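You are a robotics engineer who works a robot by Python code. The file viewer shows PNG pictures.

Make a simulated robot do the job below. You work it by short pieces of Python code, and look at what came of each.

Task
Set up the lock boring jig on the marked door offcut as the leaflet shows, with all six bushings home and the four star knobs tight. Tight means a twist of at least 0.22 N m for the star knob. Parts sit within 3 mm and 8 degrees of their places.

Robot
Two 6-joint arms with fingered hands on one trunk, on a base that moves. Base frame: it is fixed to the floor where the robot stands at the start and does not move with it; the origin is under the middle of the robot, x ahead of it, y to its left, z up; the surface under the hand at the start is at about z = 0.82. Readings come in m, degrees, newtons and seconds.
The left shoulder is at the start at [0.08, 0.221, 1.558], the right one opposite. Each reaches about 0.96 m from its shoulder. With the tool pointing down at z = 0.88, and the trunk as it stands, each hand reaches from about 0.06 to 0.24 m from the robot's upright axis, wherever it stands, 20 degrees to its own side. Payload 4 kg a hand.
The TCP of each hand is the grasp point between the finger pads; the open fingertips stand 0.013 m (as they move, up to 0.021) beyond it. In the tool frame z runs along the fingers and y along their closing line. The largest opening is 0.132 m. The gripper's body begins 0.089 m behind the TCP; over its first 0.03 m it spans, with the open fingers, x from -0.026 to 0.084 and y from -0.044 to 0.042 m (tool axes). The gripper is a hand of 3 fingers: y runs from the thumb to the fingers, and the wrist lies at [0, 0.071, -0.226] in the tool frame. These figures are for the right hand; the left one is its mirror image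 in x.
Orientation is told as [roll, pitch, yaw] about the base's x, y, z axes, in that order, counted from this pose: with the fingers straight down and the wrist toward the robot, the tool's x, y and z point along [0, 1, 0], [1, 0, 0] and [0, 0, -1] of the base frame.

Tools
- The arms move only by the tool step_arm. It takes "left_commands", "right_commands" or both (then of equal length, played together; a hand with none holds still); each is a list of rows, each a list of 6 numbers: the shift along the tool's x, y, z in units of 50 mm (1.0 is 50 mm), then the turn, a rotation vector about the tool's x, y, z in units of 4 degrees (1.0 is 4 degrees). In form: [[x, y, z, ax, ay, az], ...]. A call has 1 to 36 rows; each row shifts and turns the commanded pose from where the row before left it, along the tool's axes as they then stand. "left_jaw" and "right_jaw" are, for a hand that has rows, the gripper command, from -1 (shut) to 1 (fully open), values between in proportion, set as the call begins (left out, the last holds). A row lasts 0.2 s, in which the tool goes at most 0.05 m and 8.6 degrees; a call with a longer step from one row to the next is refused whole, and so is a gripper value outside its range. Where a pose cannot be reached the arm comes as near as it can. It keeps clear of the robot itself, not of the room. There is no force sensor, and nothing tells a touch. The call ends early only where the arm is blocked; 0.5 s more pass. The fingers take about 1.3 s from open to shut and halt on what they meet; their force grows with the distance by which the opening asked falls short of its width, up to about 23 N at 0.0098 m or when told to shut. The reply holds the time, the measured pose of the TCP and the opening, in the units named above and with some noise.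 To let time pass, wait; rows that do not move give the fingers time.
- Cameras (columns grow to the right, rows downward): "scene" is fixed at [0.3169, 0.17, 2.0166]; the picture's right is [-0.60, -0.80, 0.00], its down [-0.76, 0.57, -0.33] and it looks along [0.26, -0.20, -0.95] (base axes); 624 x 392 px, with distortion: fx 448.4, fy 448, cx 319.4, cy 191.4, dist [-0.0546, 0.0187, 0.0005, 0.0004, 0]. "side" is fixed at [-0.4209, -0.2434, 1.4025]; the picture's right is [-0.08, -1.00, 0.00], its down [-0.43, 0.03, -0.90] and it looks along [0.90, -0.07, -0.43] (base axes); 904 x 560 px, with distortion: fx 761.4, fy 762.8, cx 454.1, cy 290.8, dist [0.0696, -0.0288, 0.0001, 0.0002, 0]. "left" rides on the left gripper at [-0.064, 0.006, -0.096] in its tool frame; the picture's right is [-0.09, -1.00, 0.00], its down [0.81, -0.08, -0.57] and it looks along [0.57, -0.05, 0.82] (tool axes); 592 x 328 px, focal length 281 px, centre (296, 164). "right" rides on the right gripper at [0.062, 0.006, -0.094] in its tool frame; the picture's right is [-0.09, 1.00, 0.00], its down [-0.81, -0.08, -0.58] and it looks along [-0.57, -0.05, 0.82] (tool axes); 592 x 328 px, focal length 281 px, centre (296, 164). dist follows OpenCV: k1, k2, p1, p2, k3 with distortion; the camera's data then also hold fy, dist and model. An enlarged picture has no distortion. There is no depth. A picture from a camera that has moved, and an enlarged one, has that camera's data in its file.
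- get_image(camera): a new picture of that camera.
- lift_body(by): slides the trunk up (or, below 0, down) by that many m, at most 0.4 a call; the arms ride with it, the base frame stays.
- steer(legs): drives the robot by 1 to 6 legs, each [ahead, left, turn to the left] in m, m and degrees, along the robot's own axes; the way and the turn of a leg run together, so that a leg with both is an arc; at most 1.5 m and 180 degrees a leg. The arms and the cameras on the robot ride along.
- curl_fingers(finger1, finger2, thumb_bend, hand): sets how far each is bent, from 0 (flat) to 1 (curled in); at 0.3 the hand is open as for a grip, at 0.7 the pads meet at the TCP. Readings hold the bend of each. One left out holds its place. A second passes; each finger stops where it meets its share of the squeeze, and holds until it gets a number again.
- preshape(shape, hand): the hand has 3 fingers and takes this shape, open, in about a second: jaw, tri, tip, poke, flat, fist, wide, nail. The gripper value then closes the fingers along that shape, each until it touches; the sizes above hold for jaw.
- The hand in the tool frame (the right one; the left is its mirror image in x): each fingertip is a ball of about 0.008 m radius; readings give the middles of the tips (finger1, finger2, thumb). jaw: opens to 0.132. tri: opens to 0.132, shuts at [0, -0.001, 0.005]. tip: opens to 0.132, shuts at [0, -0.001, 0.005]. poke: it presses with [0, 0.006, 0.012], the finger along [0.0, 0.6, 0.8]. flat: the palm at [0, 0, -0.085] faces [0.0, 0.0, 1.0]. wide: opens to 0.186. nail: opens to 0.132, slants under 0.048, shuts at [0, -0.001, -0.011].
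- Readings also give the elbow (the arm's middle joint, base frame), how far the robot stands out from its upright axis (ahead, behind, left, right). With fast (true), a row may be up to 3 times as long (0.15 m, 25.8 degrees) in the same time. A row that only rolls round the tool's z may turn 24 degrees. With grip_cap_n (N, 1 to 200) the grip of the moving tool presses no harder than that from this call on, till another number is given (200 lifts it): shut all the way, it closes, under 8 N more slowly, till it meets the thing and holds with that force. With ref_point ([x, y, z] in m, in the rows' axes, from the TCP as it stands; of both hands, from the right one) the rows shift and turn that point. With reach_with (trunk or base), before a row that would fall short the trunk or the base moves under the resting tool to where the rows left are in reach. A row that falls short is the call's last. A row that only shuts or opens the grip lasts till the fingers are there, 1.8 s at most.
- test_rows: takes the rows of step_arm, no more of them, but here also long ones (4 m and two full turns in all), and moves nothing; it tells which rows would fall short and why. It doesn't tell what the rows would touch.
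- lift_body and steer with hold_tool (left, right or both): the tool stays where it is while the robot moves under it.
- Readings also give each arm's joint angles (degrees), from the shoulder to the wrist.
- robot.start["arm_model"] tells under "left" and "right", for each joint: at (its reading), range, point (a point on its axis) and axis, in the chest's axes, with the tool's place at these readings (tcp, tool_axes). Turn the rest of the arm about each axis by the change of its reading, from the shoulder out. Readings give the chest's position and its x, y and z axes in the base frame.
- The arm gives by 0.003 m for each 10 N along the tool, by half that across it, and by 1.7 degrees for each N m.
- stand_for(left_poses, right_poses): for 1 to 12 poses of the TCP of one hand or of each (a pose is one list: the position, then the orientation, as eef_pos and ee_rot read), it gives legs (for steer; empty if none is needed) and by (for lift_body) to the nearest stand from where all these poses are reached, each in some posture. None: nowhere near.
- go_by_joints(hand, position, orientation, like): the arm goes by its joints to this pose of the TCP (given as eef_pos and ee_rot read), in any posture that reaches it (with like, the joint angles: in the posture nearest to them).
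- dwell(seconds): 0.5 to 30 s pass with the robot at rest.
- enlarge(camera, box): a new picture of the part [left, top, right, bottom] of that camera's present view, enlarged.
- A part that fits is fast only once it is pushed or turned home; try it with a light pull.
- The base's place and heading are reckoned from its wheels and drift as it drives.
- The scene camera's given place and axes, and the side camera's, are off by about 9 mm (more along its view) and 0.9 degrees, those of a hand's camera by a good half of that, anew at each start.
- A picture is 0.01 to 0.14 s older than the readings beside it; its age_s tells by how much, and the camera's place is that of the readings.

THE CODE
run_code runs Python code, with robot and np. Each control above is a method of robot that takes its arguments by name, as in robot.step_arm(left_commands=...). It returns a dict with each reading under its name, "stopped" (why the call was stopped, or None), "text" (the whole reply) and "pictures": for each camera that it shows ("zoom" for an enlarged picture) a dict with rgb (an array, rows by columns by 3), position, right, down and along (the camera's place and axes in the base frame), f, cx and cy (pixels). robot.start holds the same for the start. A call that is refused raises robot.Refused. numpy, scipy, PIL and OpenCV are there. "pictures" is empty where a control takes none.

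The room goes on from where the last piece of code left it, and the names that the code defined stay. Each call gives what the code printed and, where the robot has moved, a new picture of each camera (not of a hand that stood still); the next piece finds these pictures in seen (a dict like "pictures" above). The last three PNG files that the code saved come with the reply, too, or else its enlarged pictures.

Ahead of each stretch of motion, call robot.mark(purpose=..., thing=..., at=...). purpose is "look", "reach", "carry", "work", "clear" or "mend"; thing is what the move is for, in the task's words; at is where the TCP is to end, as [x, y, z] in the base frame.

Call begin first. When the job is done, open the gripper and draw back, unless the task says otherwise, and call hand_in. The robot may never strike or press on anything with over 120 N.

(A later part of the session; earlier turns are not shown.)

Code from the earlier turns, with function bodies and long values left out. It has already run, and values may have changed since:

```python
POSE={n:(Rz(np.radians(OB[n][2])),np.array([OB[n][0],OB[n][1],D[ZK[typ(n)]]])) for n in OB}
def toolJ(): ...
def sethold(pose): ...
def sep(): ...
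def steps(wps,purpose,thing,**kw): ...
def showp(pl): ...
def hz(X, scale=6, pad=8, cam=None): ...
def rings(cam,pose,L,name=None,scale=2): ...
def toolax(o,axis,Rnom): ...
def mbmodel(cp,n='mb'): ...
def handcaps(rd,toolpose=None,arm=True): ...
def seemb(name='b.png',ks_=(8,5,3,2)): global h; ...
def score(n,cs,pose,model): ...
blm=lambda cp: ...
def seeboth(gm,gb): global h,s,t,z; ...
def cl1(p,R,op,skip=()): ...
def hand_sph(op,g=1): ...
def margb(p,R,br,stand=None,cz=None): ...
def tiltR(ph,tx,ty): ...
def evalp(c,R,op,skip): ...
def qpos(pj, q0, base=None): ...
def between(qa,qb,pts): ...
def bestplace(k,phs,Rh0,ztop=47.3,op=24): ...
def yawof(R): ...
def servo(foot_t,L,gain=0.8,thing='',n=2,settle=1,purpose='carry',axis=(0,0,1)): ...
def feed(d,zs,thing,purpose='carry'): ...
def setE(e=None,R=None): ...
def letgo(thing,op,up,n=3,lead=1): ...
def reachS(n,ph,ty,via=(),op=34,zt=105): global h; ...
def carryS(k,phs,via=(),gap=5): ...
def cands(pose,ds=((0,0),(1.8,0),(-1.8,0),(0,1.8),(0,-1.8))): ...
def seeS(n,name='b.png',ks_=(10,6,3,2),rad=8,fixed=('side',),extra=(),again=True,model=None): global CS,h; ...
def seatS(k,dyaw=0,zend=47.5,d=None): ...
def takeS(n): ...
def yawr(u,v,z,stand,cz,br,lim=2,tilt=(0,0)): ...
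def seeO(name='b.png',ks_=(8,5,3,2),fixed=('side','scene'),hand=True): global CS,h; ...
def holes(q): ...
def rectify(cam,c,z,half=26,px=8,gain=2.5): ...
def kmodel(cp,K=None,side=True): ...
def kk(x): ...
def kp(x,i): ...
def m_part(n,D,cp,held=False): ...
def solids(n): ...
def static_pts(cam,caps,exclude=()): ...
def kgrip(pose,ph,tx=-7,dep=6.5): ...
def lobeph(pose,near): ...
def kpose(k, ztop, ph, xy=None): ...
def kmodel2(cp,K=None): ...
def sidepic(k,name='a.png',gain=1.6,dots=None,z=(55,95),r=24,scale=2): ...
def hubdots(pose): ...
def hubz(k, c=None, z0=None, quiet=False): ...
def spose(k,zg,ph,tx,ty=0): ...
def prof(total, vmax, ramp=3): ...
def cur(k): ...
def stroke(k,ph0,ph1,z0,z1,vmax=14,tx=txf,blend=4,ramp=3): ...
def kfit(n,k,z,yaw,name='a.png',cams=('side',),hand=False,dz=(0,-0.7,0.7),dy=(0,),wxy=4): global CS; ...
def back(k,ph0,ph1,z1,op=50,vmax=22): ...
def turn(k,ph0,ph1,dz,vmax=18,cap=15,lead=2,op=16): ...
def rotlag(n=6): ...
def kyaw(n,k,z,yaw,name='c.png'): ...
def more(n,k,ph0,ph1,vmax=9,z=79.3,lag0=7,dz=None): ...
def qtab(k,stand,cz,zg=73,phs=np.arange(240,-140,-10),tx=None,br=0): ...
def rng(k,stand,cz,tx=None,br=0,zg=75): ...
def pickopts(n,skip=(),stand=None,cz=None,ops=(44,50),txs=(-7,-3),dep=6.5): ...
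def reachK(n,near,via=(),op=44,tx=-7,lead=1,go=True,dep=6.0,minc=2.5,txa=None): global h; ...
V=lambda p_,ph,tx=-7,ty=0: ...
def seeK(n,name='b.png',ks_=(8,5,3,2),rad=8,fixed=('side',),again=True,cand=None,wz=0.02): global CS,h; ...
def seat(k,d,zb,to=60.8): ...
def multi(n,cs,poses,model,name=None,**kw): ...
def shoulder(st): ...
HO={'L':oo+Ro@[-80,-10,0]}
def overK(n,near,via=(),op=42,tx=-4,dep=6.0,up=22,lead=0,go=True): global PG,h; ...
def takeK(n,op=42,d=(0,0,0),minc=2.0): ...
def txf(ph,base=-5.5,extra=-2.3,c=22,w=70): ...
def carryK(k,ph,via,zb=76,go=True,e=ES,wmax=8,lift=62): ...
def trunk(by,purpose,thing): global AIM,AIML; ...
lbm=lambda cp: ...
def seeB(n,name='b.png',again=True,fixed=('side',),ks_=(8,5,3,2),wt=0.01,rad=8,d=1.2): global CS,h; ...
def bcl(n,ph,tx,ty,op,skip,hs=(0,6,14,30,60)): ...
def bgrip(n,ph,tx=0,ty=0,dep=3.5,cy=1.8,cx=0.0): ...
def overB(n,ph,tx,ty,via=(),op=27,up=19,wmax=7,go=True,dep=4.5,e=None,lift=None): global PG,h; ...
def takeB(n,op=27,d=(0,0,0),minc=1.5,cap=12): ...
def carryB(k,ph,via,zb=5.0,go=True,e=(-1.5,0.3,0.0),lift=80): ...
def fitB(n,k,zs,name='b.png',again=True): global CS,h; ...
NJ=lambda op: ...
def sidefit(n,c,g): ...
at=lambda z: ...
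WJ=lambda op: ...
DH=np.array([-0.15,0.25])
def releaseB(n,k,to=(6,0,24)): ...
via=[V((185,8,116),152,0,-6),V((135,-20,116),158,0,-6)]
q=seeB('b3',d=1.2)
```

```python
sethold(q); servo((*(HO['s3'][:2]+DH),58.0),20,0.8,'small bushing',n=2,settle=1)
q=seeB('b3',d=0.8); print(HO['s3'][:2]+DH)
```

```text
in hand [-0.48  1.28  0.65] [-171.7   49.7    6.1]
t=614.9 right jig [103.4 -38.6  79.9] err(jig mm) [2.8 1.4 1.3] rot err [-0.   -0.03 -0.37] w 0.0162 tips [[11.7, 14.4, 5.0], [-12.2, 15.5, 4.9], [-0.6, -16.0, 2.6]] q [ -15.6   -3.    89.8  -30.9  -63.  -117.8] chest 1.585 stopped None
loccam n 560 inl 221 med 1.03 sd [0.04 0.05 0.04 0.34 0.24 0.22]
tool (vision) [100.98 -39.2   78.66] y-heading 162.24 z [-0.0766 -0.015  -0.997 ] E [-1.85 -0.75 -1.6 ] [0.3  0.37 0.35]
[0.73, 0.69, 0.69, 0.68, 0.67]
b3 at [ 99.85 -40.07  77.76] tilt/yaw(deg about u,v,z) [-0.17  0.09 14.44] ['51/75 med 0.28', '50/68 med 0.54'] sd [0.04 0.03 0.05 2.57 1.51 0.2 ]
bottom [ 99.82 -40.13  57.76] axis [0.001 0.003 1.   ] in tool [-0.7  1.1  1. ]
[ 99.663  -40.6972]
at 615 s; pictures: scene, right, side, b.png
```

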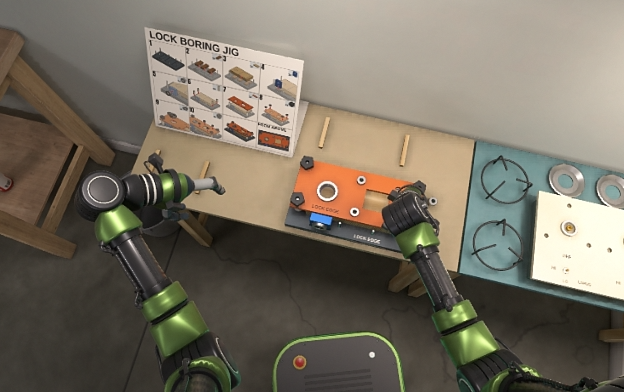

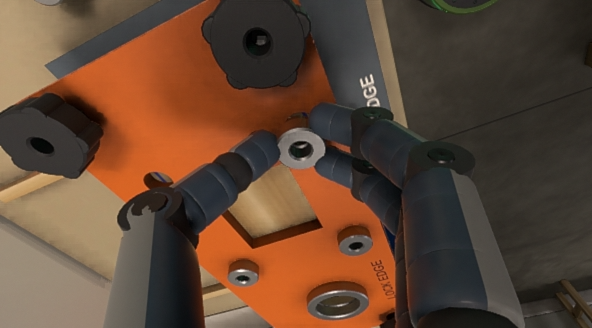

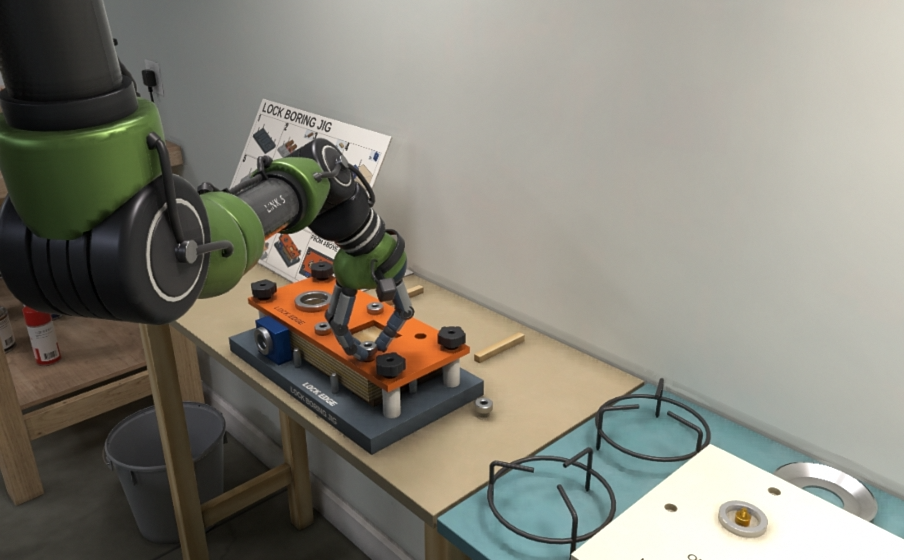

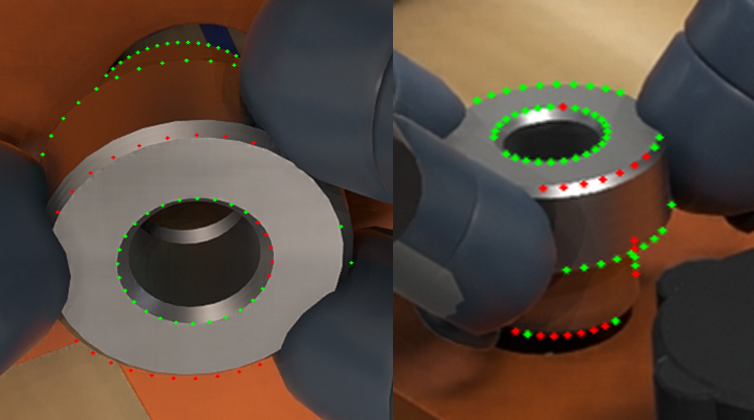

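```python
sethold(q); p,R=toolJ(); steps([(p+d,R) for d in([-0.15,-0.6,-0.3],[-0.2,-0.75,-1.4],[-0.2,-0.75,-3.2],[-0.2,-0.75,-5.0],[-0.2,-0.75,-5.4])],'carry','small bushing')
q=seeB('b3',d=0.8); print(HO['s3'],sep())
```

```text
in hand [-0.75  1.15  0.99] [-172.    49.8    6.7]
t=616.2 right jig [103.6 -39.5  72.5] err(jig mm) [ 2.8  0.5 -0.8] rot err [-0.19 -0.48 -0.18] w 0.0162 tips [[11.7, 14.4, 5.0], [-12.2, 15.5, 4.9], [-0.6, -16.0, 2.6]] q [ -15.6   -2.9   88.8  -31.2  -62.3 -117.2] chest 1.585 stopped None
loccam n 548 inl 208 med 1.06 sd [0.04 0.05 0.04 0.33 0.28 0.23]
tool (vision) [100.83 -39.76  73.77] y-heading 162.26 z [-0.0755 -0.015  -0.997 ] E [-1.81 -0.57 -1.09] [0.3  0.31 0.37]
[0.72, 0.72, 0.72, 0.71, 0.68]
b3 at [ 99.53 -40.63  72.83] tilt/yaw(deg about u,v,z) [-1.21 -0.85 14.46] ['36/60 med 0.55', '45/51 med 0.29'] sd [0.04 0.02 0.05 4.35 2.71 0.2 ]
bottom [ 99.88 -41.    52.83] axis [-0.017  0.019  1.   ] in tool [-0.9  1.2  1.1]
[ 99.813  -40.9472  57.2682] 30.95
at 616 s; pictures: scene, right, side, b.png
```

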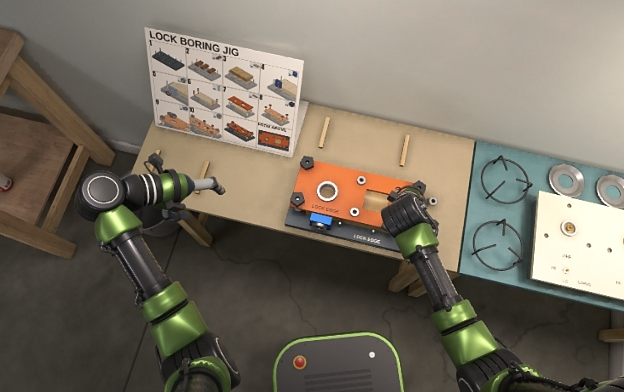

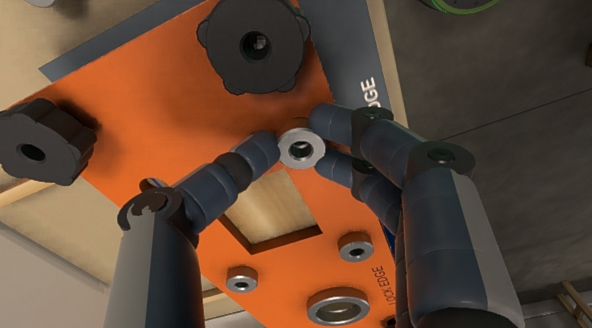

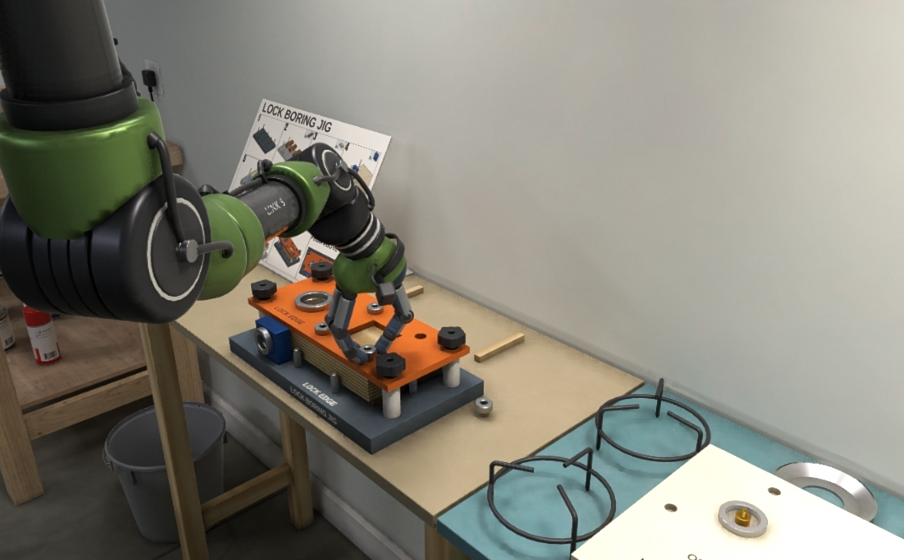

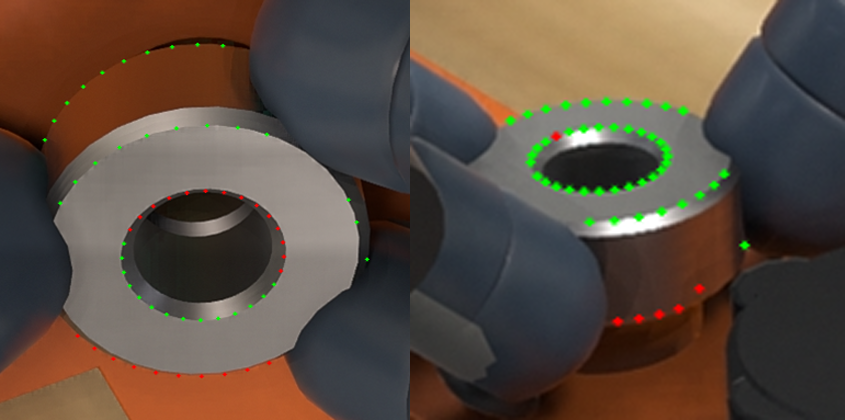

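```python
q=releaseB('b3','s3',(3,5,28))
```

```text
t=618.4 right jig [104.9 -33.8 101.3] err(jig mm) [ 1.1  1.  -0.5] rot err [-0.2  -0.42 -0.21] w 0.0269 tips [[12.3, 21.1, 5.0], [-12.2, 20.6, 4.5], [-0.1, -21.9, 3.8]] q [ -14.8   -3.1   93.7  -29.7  -65.8 -120.7] chest 1.585 stopped None
loccam n 559 inl 364 med 0.53 sd [0.04 0.06 0.05 0.41 0.21 0.17]
tool (vision) [103.54 -34.62 100.91] y-heading 162.2 z [-0.07   -0.0155 -0.9974] E [-2.1  -0.43 -1.95] [ 0.27 -0.01  0.33]
[0.8, 0.79, 0.48, 0.26, 0.26, 0.14]
b3 at [100.06 -41.05  67.44] tilt/yaw(deg about u,v,z) [-0.14 -0.73 -0.  ] ['51/73 med 0.53', '73/80 med 0.46'] sd [0.03 0.03 0.05 4.5  2.98 0.2 ]
top over plate 10.18 off [ 0.25 -0.11]
at 618 s; pictures: scene, right, side, b.png
```

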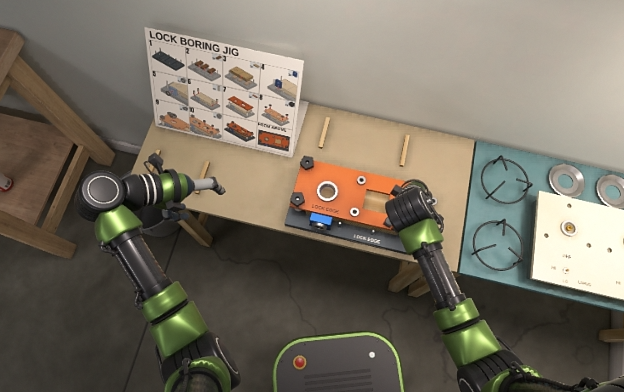

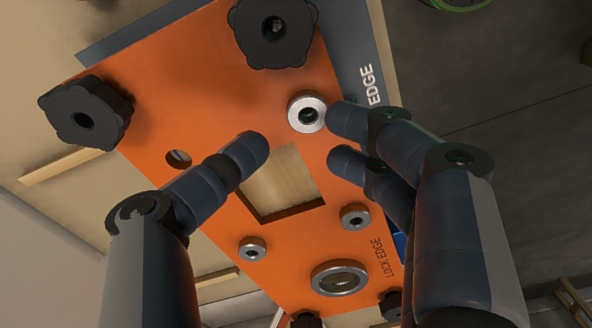

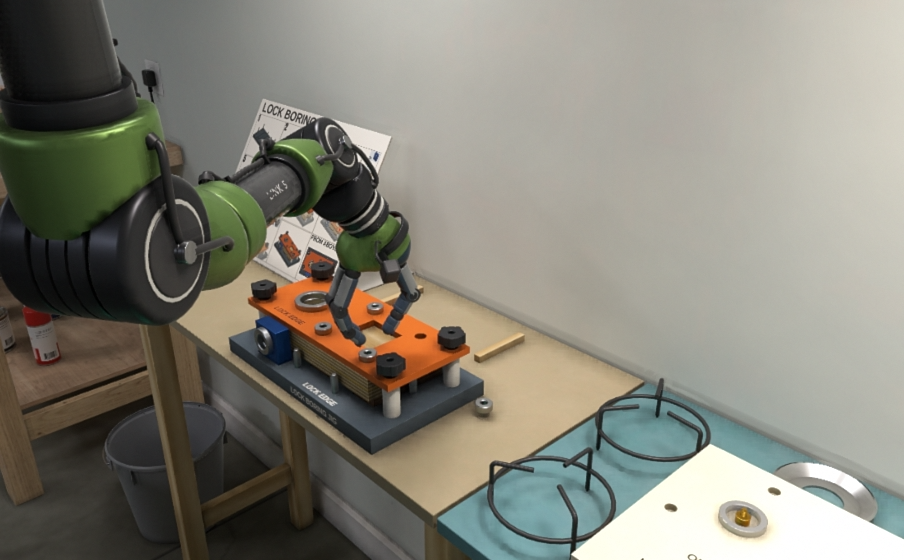

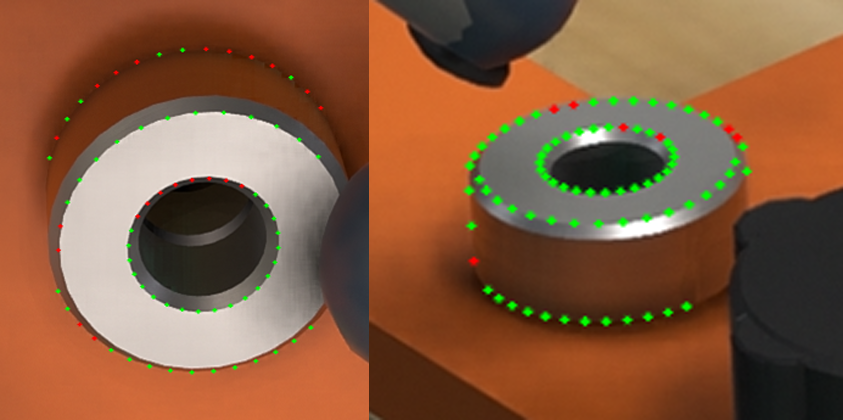

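```python
print(bcl('b4',175,0,0,27,()))
overB('b4',175,0,0,[V((140,0,117),167,0,-2),V((190,48,114),173,0,0)],dep=3.8,e=(-2.0,-0.2,-0.6))
```

```text
(np.float64(10.005390384286393), 'base', np.float64(3.0670761042660075))
right 9 rows; q min [ -14.   -2.   65.  -29.  -65. -153.] max [   5.    8.   94.  -17.  -37. -123.] step 9.0 unreach 0
clear [('b4', (10.2, 7.0, [12, 22, 5])), ('o', (13.9, 6.0, [-12, 42, -40])), ('base', (14.1, 6.0, [-12, 22, 5])), ('k3', (16.3, 3.0, [-12, 22, 5]))]
t=620.4 right jig [208.9  66.   16.1] err(jig mm) [0.9 0.2 0.1] rot err [-0.3   0.03 -0.26] w 0.027 tips [[12.3, 21.1, 5.0], [-12.2, 20.6, 4.5], [-0.1, -21.9, 3.8]] q [   5.2    7.7   66.2  -19.9  -37.3 -149.2] chest 1.5851 stopped None
loccam n 169 inl 129 med 0.33 sd [0.13 0.08 0.11 0.51 1.11 0.38]
tool (vision) [207.44  66.02  16.17] y-heading 174.99 z [ 0.0013 -0.001  -1.    ] E [-2.59  0.07 -0.4 ] [ 0.06 -0.15  0.35]
at 620 s; pictures: scene, right, side, a.png
```

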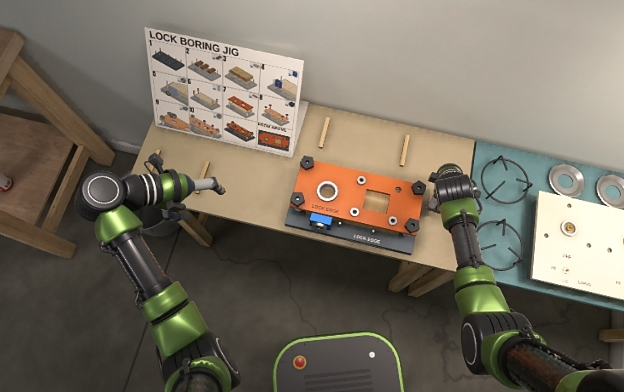

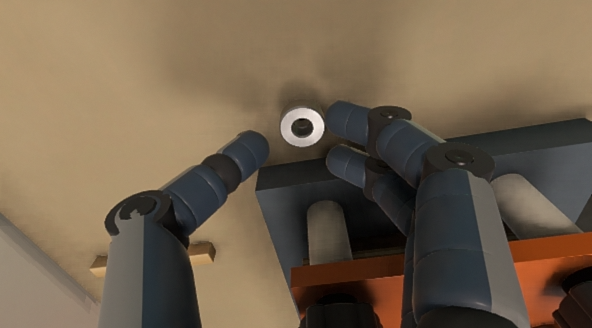

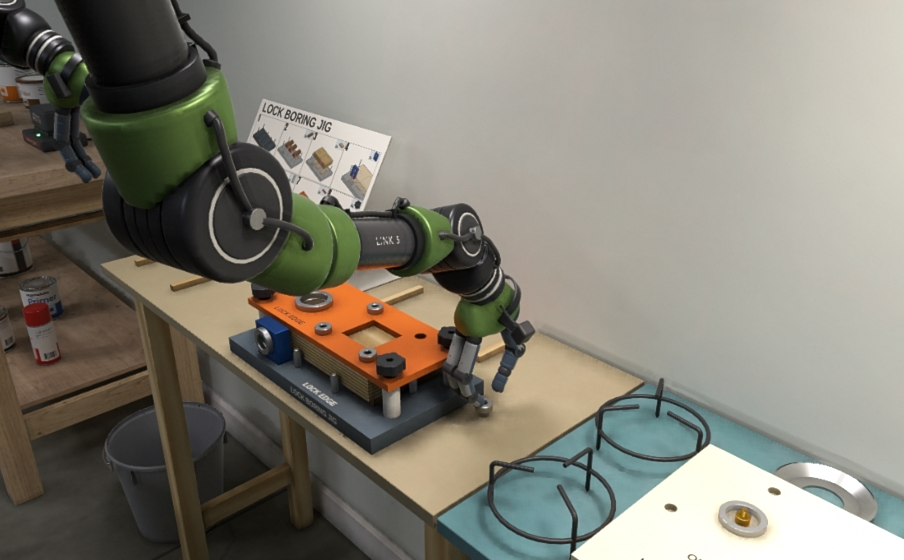

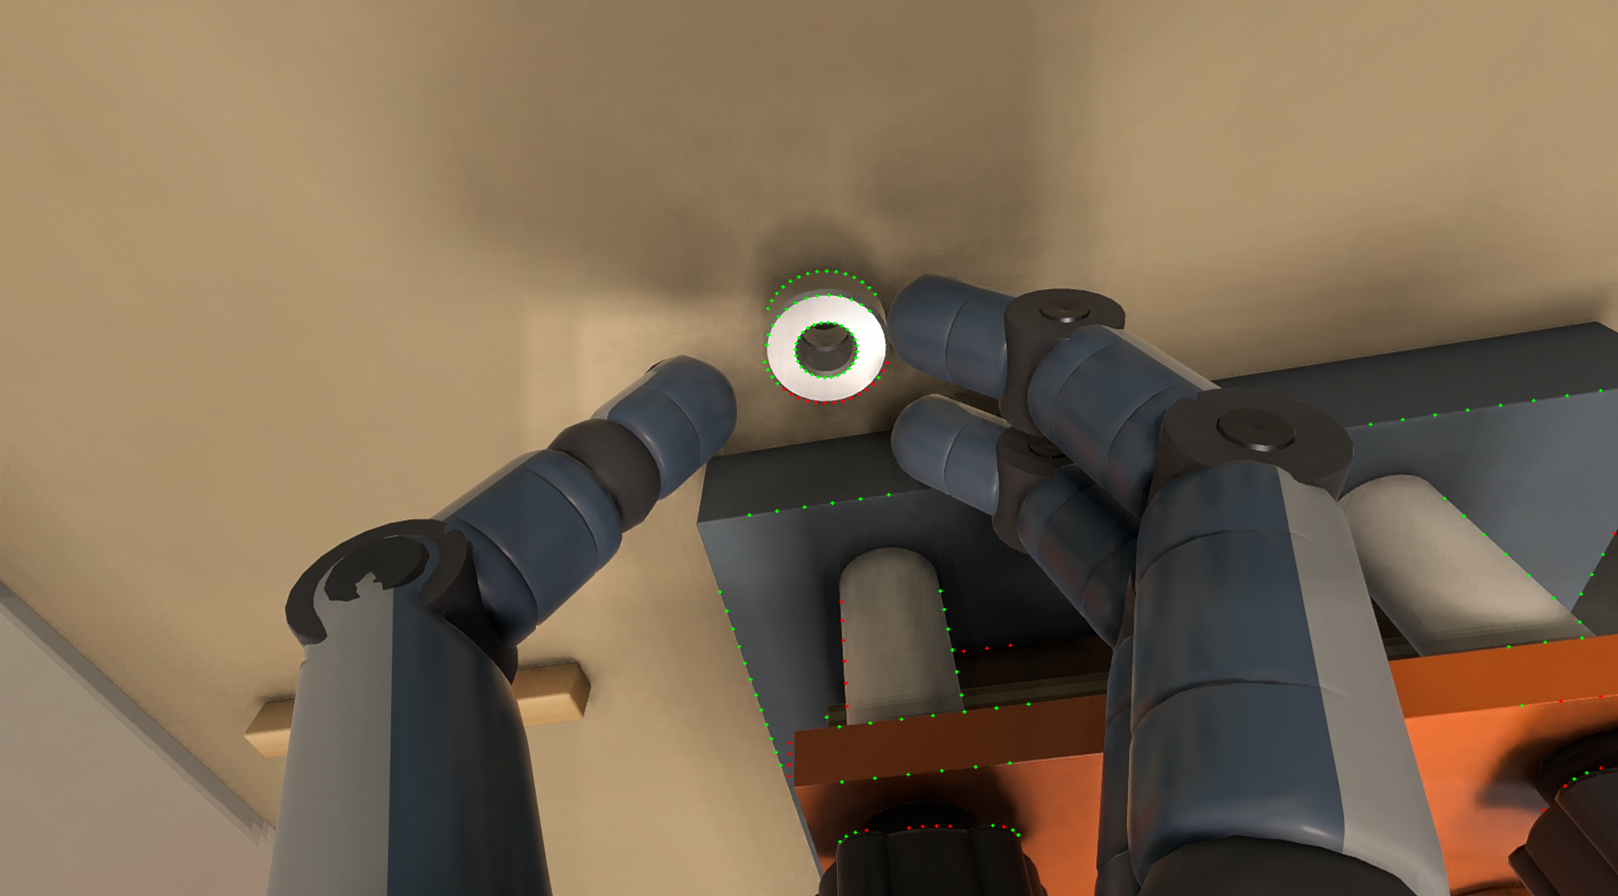

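```python
import inspect
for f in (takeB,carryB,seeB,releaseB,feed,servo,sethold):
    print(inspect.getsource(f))
print(HO, DH, PG)
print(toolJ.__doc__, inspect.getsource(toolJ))
from PIL import Image
r=robot.get_image(camera='right')
Image.fromarray(r['pictures']['right']['rgb']).save('cur.png')
```

```text
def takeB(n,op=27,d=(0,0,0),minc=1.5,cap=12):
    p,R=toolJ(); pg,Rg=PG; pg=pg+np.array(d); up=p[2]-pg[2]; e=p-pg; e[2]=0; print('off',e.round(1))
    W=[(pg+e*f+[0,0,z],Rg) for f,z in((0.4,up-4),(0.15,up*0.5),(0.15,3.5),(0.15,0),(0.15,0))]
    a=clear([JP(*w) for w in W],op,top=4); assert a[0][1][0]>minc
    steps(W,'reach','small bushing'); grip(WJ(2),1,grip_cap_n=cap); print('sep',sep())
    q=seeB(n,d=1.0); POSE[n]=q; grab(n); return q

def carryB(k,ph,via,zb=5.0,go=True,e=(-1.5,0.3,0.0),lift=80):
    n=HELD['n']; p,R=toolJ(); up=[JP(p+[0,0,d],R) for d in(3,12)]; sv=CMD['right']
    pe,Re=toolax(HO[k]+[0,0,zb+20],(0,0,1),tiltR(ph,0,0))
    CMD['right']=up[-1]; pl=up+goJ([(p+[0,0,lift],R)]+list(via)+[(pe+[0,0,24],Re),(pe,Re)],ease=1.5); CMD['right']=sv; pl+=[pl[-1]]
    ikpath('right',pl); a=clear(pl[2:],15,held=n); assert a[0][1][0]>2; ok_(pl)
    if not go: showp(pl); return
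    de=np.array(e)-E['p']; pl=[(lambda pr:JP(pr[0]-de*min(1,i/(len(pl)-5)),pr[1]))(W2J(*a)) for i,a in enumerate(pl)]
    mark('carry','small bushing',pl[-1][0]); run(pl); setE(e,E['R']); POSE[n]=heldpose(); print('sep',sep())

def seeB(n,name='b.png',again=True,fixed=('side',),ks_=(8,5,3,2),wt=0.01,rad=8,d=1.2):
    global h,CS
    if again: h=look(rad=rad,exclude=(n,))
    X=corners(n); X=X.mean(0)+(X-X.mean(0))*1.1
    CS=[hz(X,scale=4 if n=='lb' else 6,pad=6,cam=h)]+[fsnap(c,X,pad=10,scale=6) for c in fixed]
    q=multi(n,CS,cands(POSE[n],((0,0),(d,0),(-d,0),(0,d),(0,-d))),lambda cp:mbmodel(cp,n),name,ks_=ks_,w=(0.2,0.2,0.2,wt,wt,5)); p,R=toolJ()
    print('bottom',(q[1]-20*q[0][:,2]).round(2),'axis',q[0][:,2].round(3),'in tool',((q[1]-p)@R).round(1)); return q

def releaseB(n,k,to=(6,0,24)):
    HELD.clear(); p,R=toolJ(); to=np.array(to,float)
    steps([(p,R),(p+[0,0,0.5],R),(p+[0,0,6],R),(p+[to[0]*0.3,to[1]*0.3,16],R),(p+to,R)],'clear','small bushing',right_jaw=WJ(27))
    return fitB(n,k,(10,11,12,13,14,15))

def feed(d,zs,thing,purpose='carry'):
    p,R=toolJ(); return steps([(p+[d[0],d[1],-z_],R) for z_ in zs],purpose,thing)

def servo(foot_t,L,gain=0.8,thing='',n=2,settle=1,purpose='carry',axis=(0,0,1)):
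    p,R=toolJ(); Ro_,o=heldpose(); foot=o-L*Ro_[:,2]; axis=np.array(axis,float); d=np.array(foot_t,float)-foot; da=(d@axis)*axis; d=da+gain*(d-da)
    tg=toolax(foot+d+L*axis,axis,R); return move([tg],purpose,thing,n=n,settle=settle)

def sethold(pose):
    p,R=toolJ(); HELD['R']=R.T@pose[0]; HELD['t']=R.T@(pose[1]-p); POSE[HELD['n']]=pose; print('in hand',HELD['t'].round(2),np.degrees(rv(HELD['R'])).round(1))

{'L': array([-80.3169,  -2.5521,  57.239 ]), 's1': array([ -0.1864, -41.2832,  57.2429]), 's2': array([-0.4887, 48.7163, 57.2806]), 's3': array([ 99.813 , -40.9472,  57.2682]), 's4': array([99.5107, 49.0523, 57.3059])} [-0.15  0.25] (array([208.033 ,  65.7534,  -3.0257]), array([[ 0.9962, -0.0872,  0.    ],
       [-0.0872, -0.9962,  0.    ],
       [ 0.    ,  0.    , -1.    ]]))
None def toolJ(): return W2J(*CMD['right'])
at 620 s; pictures: cur.png
```

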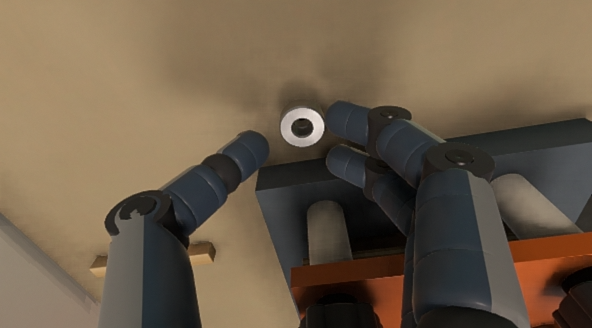

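```python
q=takeB('b4',d=(0,-0.4,0))
```

```text
off [-0.6  0.7  0. ]
clear [('b4', (2.8, 4.0, [12, 22, 5])), ('table', (7.3, 4.0, [12, 22, 5])), ('base', (9.6, 3.0, [-12, 28, -5])), ('o', (12.9, 0.3, [-12, 45, -49]))]
t=621.7 right jig [209.6  66.   -3.2] err(jig mm) [ 1.7  0.6 -0.2] rot err [-0.3   0.03 -0.26] w 0.027 tips [[12.3, 21.1, 5.0], [-12.2, 20.6, 4.5], [-0.1, -21.9, 3.8]] q [   5.2    9.1   60.9  -21.8  -33.6 -146.7] chest 1.585 stopped None
t=622.9 right jig [209.2  65.7  -3.2] err(jig mm) [ 1.3  0.2 -0.2] rot err [-0.3   0.03 -0.26] w 0.0146 tips [[12.0, 14.8, 4.9], [-11.5, 15.2, 5.4], [-0.4, -16.2, 4.1]] q [   5.1    9.    61.   -21.9  -33.7 -146.7] chest 1.5847 stopped None
sep 31.2
loccam n 61 inl 50 med 0.15 sd [0.15 0.22 0.2  0.79 1.77 0.97]
tool (vision) [207.25  64.69  -3.17] y-heading 174.86 z [ 0.0036  0.0006 -1.    ] E [-3.29 -0.7  -0.55] [ 0.09 -0.36  0.21]
[0.65, 0.64, 0.64, 0.3, 0.3]
b4 at [207.99  62.78  -3.54] tilt/yaw(deg about u,v,z) [ 2.82  0.87 -0.  ] ['45/77 med 0.31', '33/44 med 0.38'] sd [0.04 0.02 0.07 4.45 1.64 0.2 ]
bottom [207.69  63.76 -23.52] axis [ 0.015 -0.049  0.999] in tool [0.9 1.8 0.4]
at 623 s; pictures: scene, right, side, b.png
```

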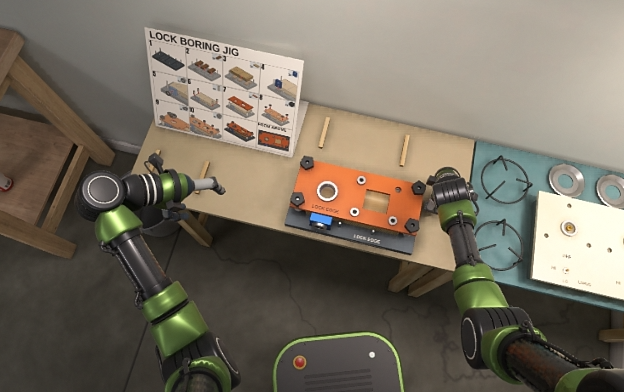

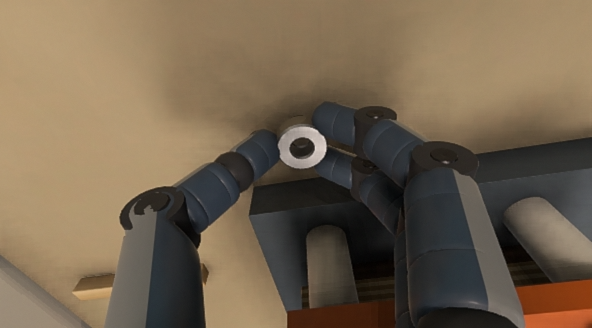

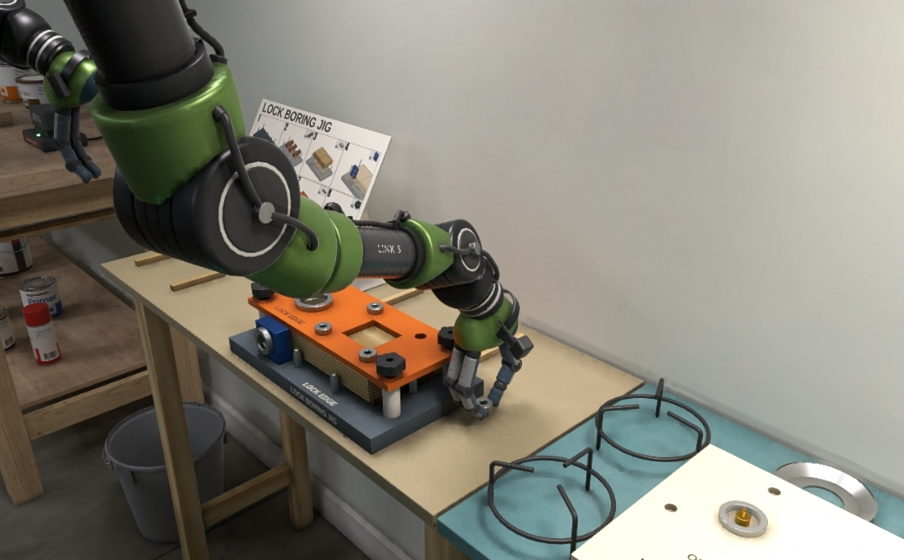

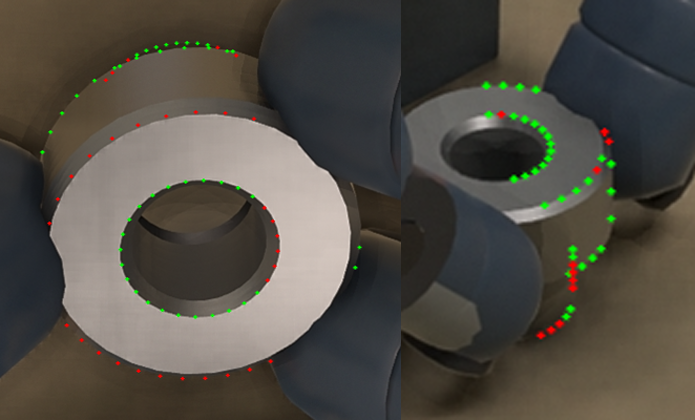

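```python
carryB('s4',170,[V((180,60,116),173,0,0),V((135,53,116),171,0,0)],go=True,e=(-2.4,-0.5,-1.0),lift=86)
q=seeB('b4',d=1.2)
```

```text
right 10 rows; q min [ -10.    4.   61.  -28.  -59. -152.] max [   5.   11.   86.  -18.  -34. -132.] step 9.0 unreach 0
clear [('o', (5.0, 7.0, 'held')), ('k3', (7.3, 2.7, 'held')), ('w', (15.1, 6.0, 'held')), ('base', (16.8, 0.0, [-12, 16, 5])), ('stud1', (23.3, 2.7, 'held'))]
t=625.5 right jig [102.9  50.6  83.7] err(jig mm) [ 4.8 -0.2  0.6] rot err [-0.16  0.36 -0.15] w 0.0144 tips [[12.0, 14.8, 4.9], [-12.1, 13.2, 5.1], [0.2, -14.8, 3.4]] q [  -9.6   10.5   75.   -27.   -58.1 -133.1] chest 1.5848 stopped None
sep 28.8
loccam n 354 inl 195 med 0.53 sd [0.08 0.08 0.09 0.52 0.74 0.2 ]
tool (vision) [99.74 50.15 83.71] y-heading 170.45 z [-0.0045 -0.0506 -0.9987] E [-1.59 -1.39  0.14] [0.06 0.75 0.63]
[0.71, 0.71, 0.71, 0.42, 0.3]
b4 at [100.58  47.96  83.93] tilt/yaw(deg about u,v,z) [ 0.04  1.62 -4.44] ['44/73 med 0.25', '46/54 med 0.50'] sd [0.04 0.02 0.07 2.93 1.48 0.2 ]
bottom [100.02  48.    63.94] axis [ 0.028 -0.002  1.   ] in tool [ 1.2  2.  -0.1]
at 625 s; pictures: scene, right, side, b.png
```

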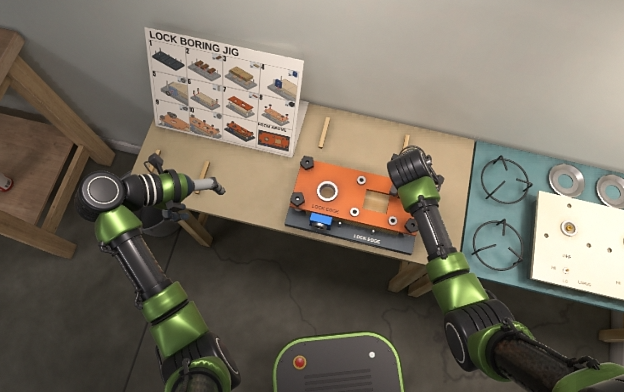

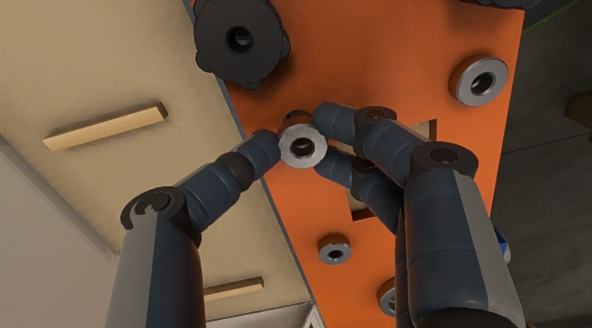

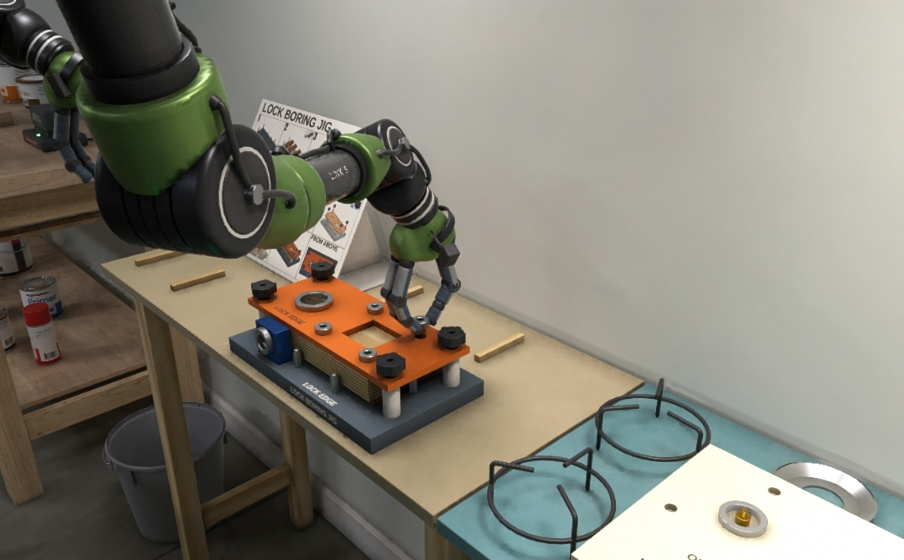

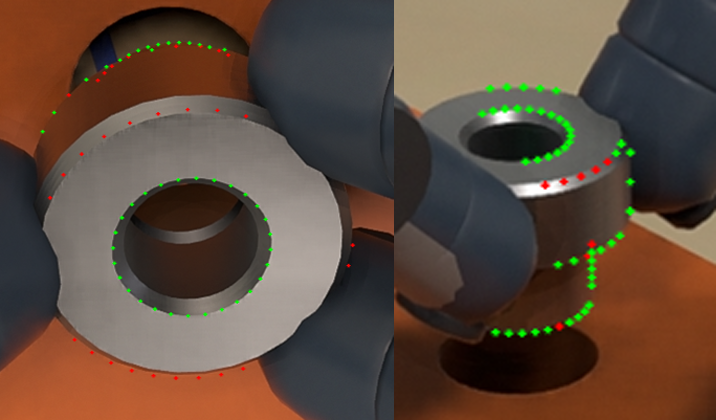

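```python
sethold(q); servo((*(HO['s4'][:2]+DH),58.0),20,0.85,'small bushing',n=2,settle=1); q=seeB('b4',d=0.8)
```

```text
in hand [ 1.19  2.03 -0.11] [-177.     8.    -2.7]
t=626.3 right jig [99.6 53.8 76.9] err(jig mm) [ 1.   2.5 -0.9] rot err [-0.16 -0.53 -0.5 ] w 0.0144 tips [[12.0, 14.8, 4.9], [-12.1, 13.2, 5.1], [0.2, -14.8, 3.4]] q [ -10.2   11.7   72.2  -28.7  -58.  -132. ] chest 1.5847 stopped None
loccam n 333 inl 219 med 0.52 sd [0.06 0.07 0.07 0.5  0.5  0.2 ]
tool (vision) [98.54 51.7  76.66] y-heading 170.11 z [ 0.0345 -0.0579 -0.9977] E [-1.67 -0.98 -0.95] [-0.25  0.12  0.4 ]
[0.67, 0.66, 0.66, 0.66, 0.37]
b4 at [99.37 49.5  76.95] tilt/yaw(deg about u,v,z) [-0.27 -0.64 -4.67] ['44/73 med 0.26', '40/55 med 0.65'] sd [0.03 0.02 0.06 3.4  1.7  0.2 ]
bottom [99.59 49.4  56.95] axis [-0.011  0.005  1.   ] in tool [ 1.2  2.  -0.1]
at 626 s; pictures: scene, right, side, b.png
```

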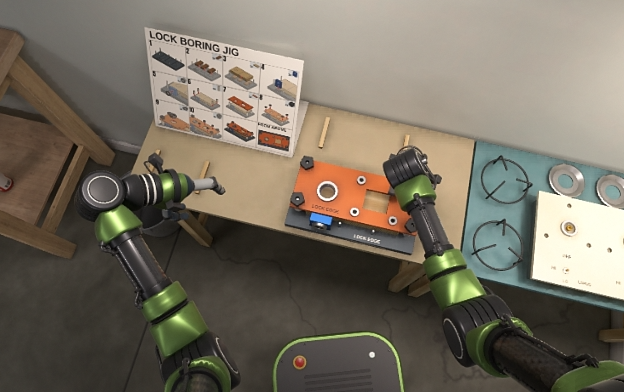

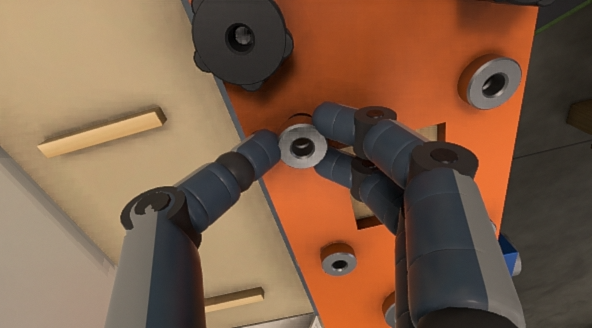

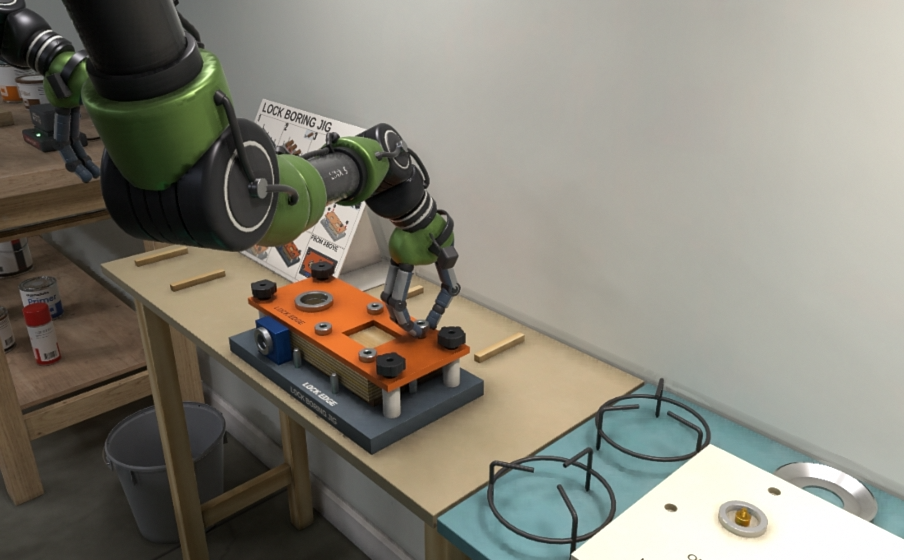

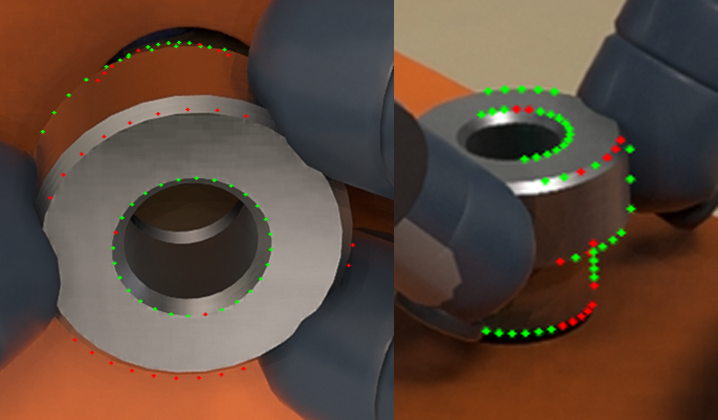

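```python
sethold(q); feed((-0.2,-0.1),[1.0,2.5,3.9,4.5,4.5],'small bushing'); q=seeB('b4',d=0.8)
```

```text
in hand [ 1.2   2.04 -0.13] [-177.     8.    -2.7]
t=627.5 right jig [100.1  52.6  72.8] err(jig mm) [1.8 1.  0.6] rot err [ 0.15  0.09 -0.28] w 0.0131 tips [[12.2, 12.5, 4.4], [-12.1, 11.0, 3.8], [0.3, -11.7, 3.1]] q [ -10.4   12.    71.   -29.   -57.3 -131.3] chest 1.5847 stopped None
loccam n 326 inl 212 med 0.57 sd [0.06 0.07 0.06 0.49 0.49 0.2 ]
tool (vision) [97.24 52.17 71.98] y-heading 170.11 z [ 0.0338 -0.0579 -0.9977] E [-2.78 -0.41 -1.13] [-0.25  0.16  0.4 ]
[0.76, 0.72, 0.39, 0.39, 0.36]
b4 at [97.69 49.86 72.17] tilt/yaw(deg about u,v,z) [-2.31 -7.08 -4.68] ['32/46 med 0.21', '22/28 med 0.53'] sd [0.06 0.02 0.1  6.81 3.85 0.2 ]
bottom [100.12  48.95  52.34] axis [-0.122  0.045  0.992] in tool [ 0.8  2.2 -0. ]
at 628 s; pictures: scene, right, side, b.png
```

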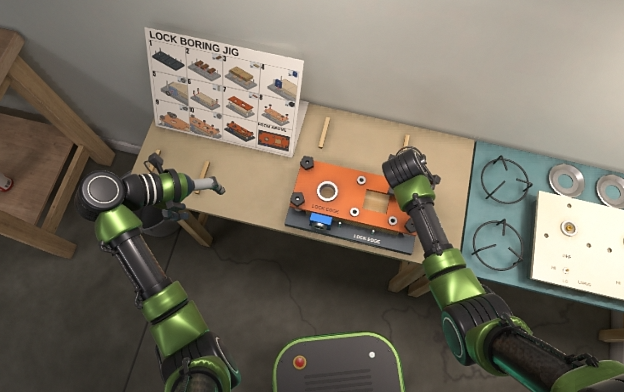

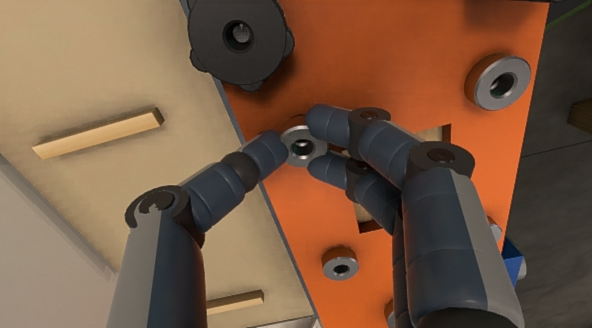

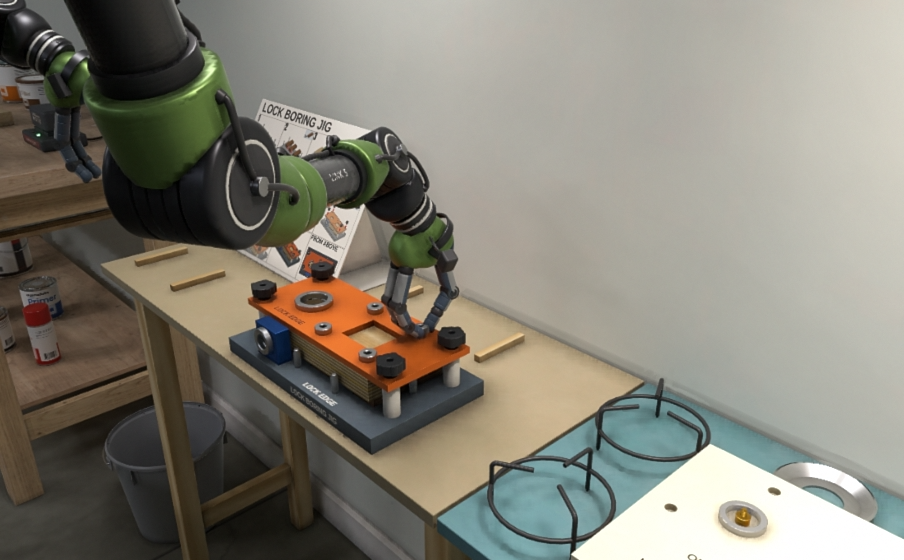

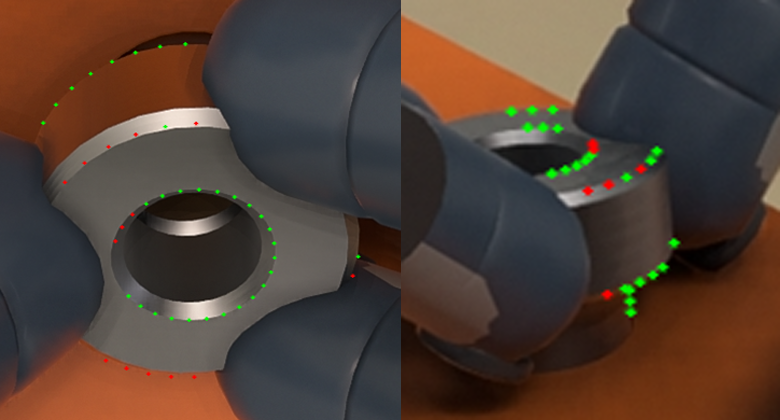

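```python
p,R=toolJ()
steps([(p+[0.9,-0.3,0],R),(p+[1.5,-0.5,0],R)],'carry','small bushing')
POSE['b4']=(POSE['b3'][0],np.array([99.2,49.4,72.2]))
q=seeB('b4',d=0.8)
```

```text
t=628.5 right jig [101.   53.1  73. ] err(jig mm) [2.3 1.4 1. ] rot err [ 0.15  0.06 -0.28] w 0.0102 tips [[11.8, 13.0, 5.4], [-12.4, 10.0, 4.1], [0.0, -11.4, 2.5]] q [ -10.2   11.9   71.   -28.9  -57.1 -131.5] chest 1.5847 stopped None
loccam n 331 inl 213 med 0.6 sd [0.05 0.07 0.06 0.48 0.47 0.2 ]
tool (vision) [98.64 52.35 71.34] y-heading 170.11 z [ 0.0339 -0.0565 -0.9978] E [-2.88  0.27 -1.78] [-0.17  0.16  0.4 ]
[0.51, 0.43, 0.43, 0.36, 0.32]
b4 at [99.47 48.61 70.03] tilt/yaw(deg about u,v,z) [ 1.96 -0.89 -4.68] ['16/46 med 0.88', '23/29 med 0.43'] sd [0.06 0.04 0.09 8.   5.37 0.2 ]
bottom [99.8  49.29 50.04] axis [-0.017 -0.034  0.999] in tool [1.4 3.5 1.5]
at 629 s; pictures: scene, right, side, b.png
```

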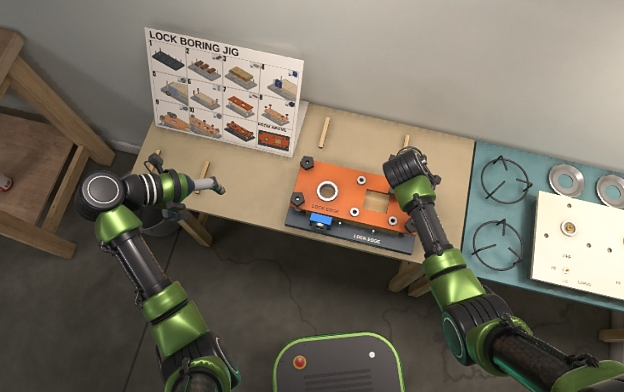

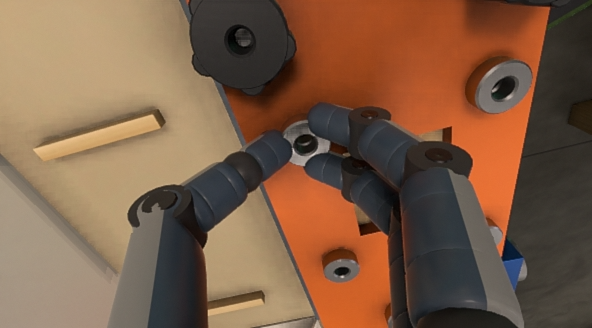

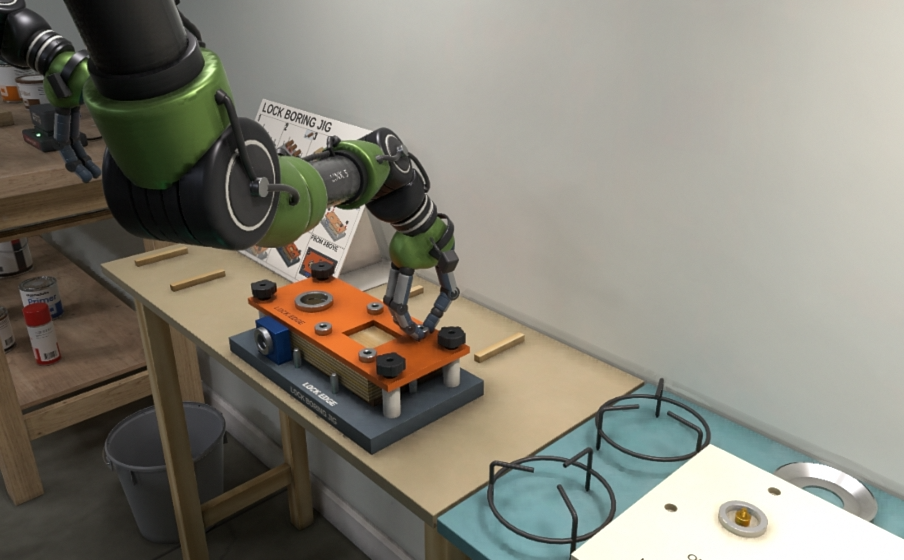

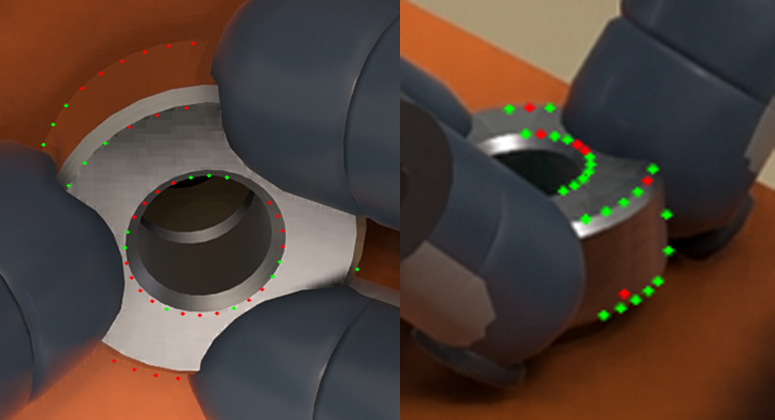

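```python
a=robot.enlarge(camera='side',box=[390,305,450,350])['pictures']['zoom']['rgb']
b=robot.enlarge(camera='right',box=[255,100,355,190])['pictures']['zoom']['rgb']
Image.fromarray(a).save('a.png'); Image.fromarray(b).save('b.png')
```

```text
at 629 s; pictures: a.png, b.png
```

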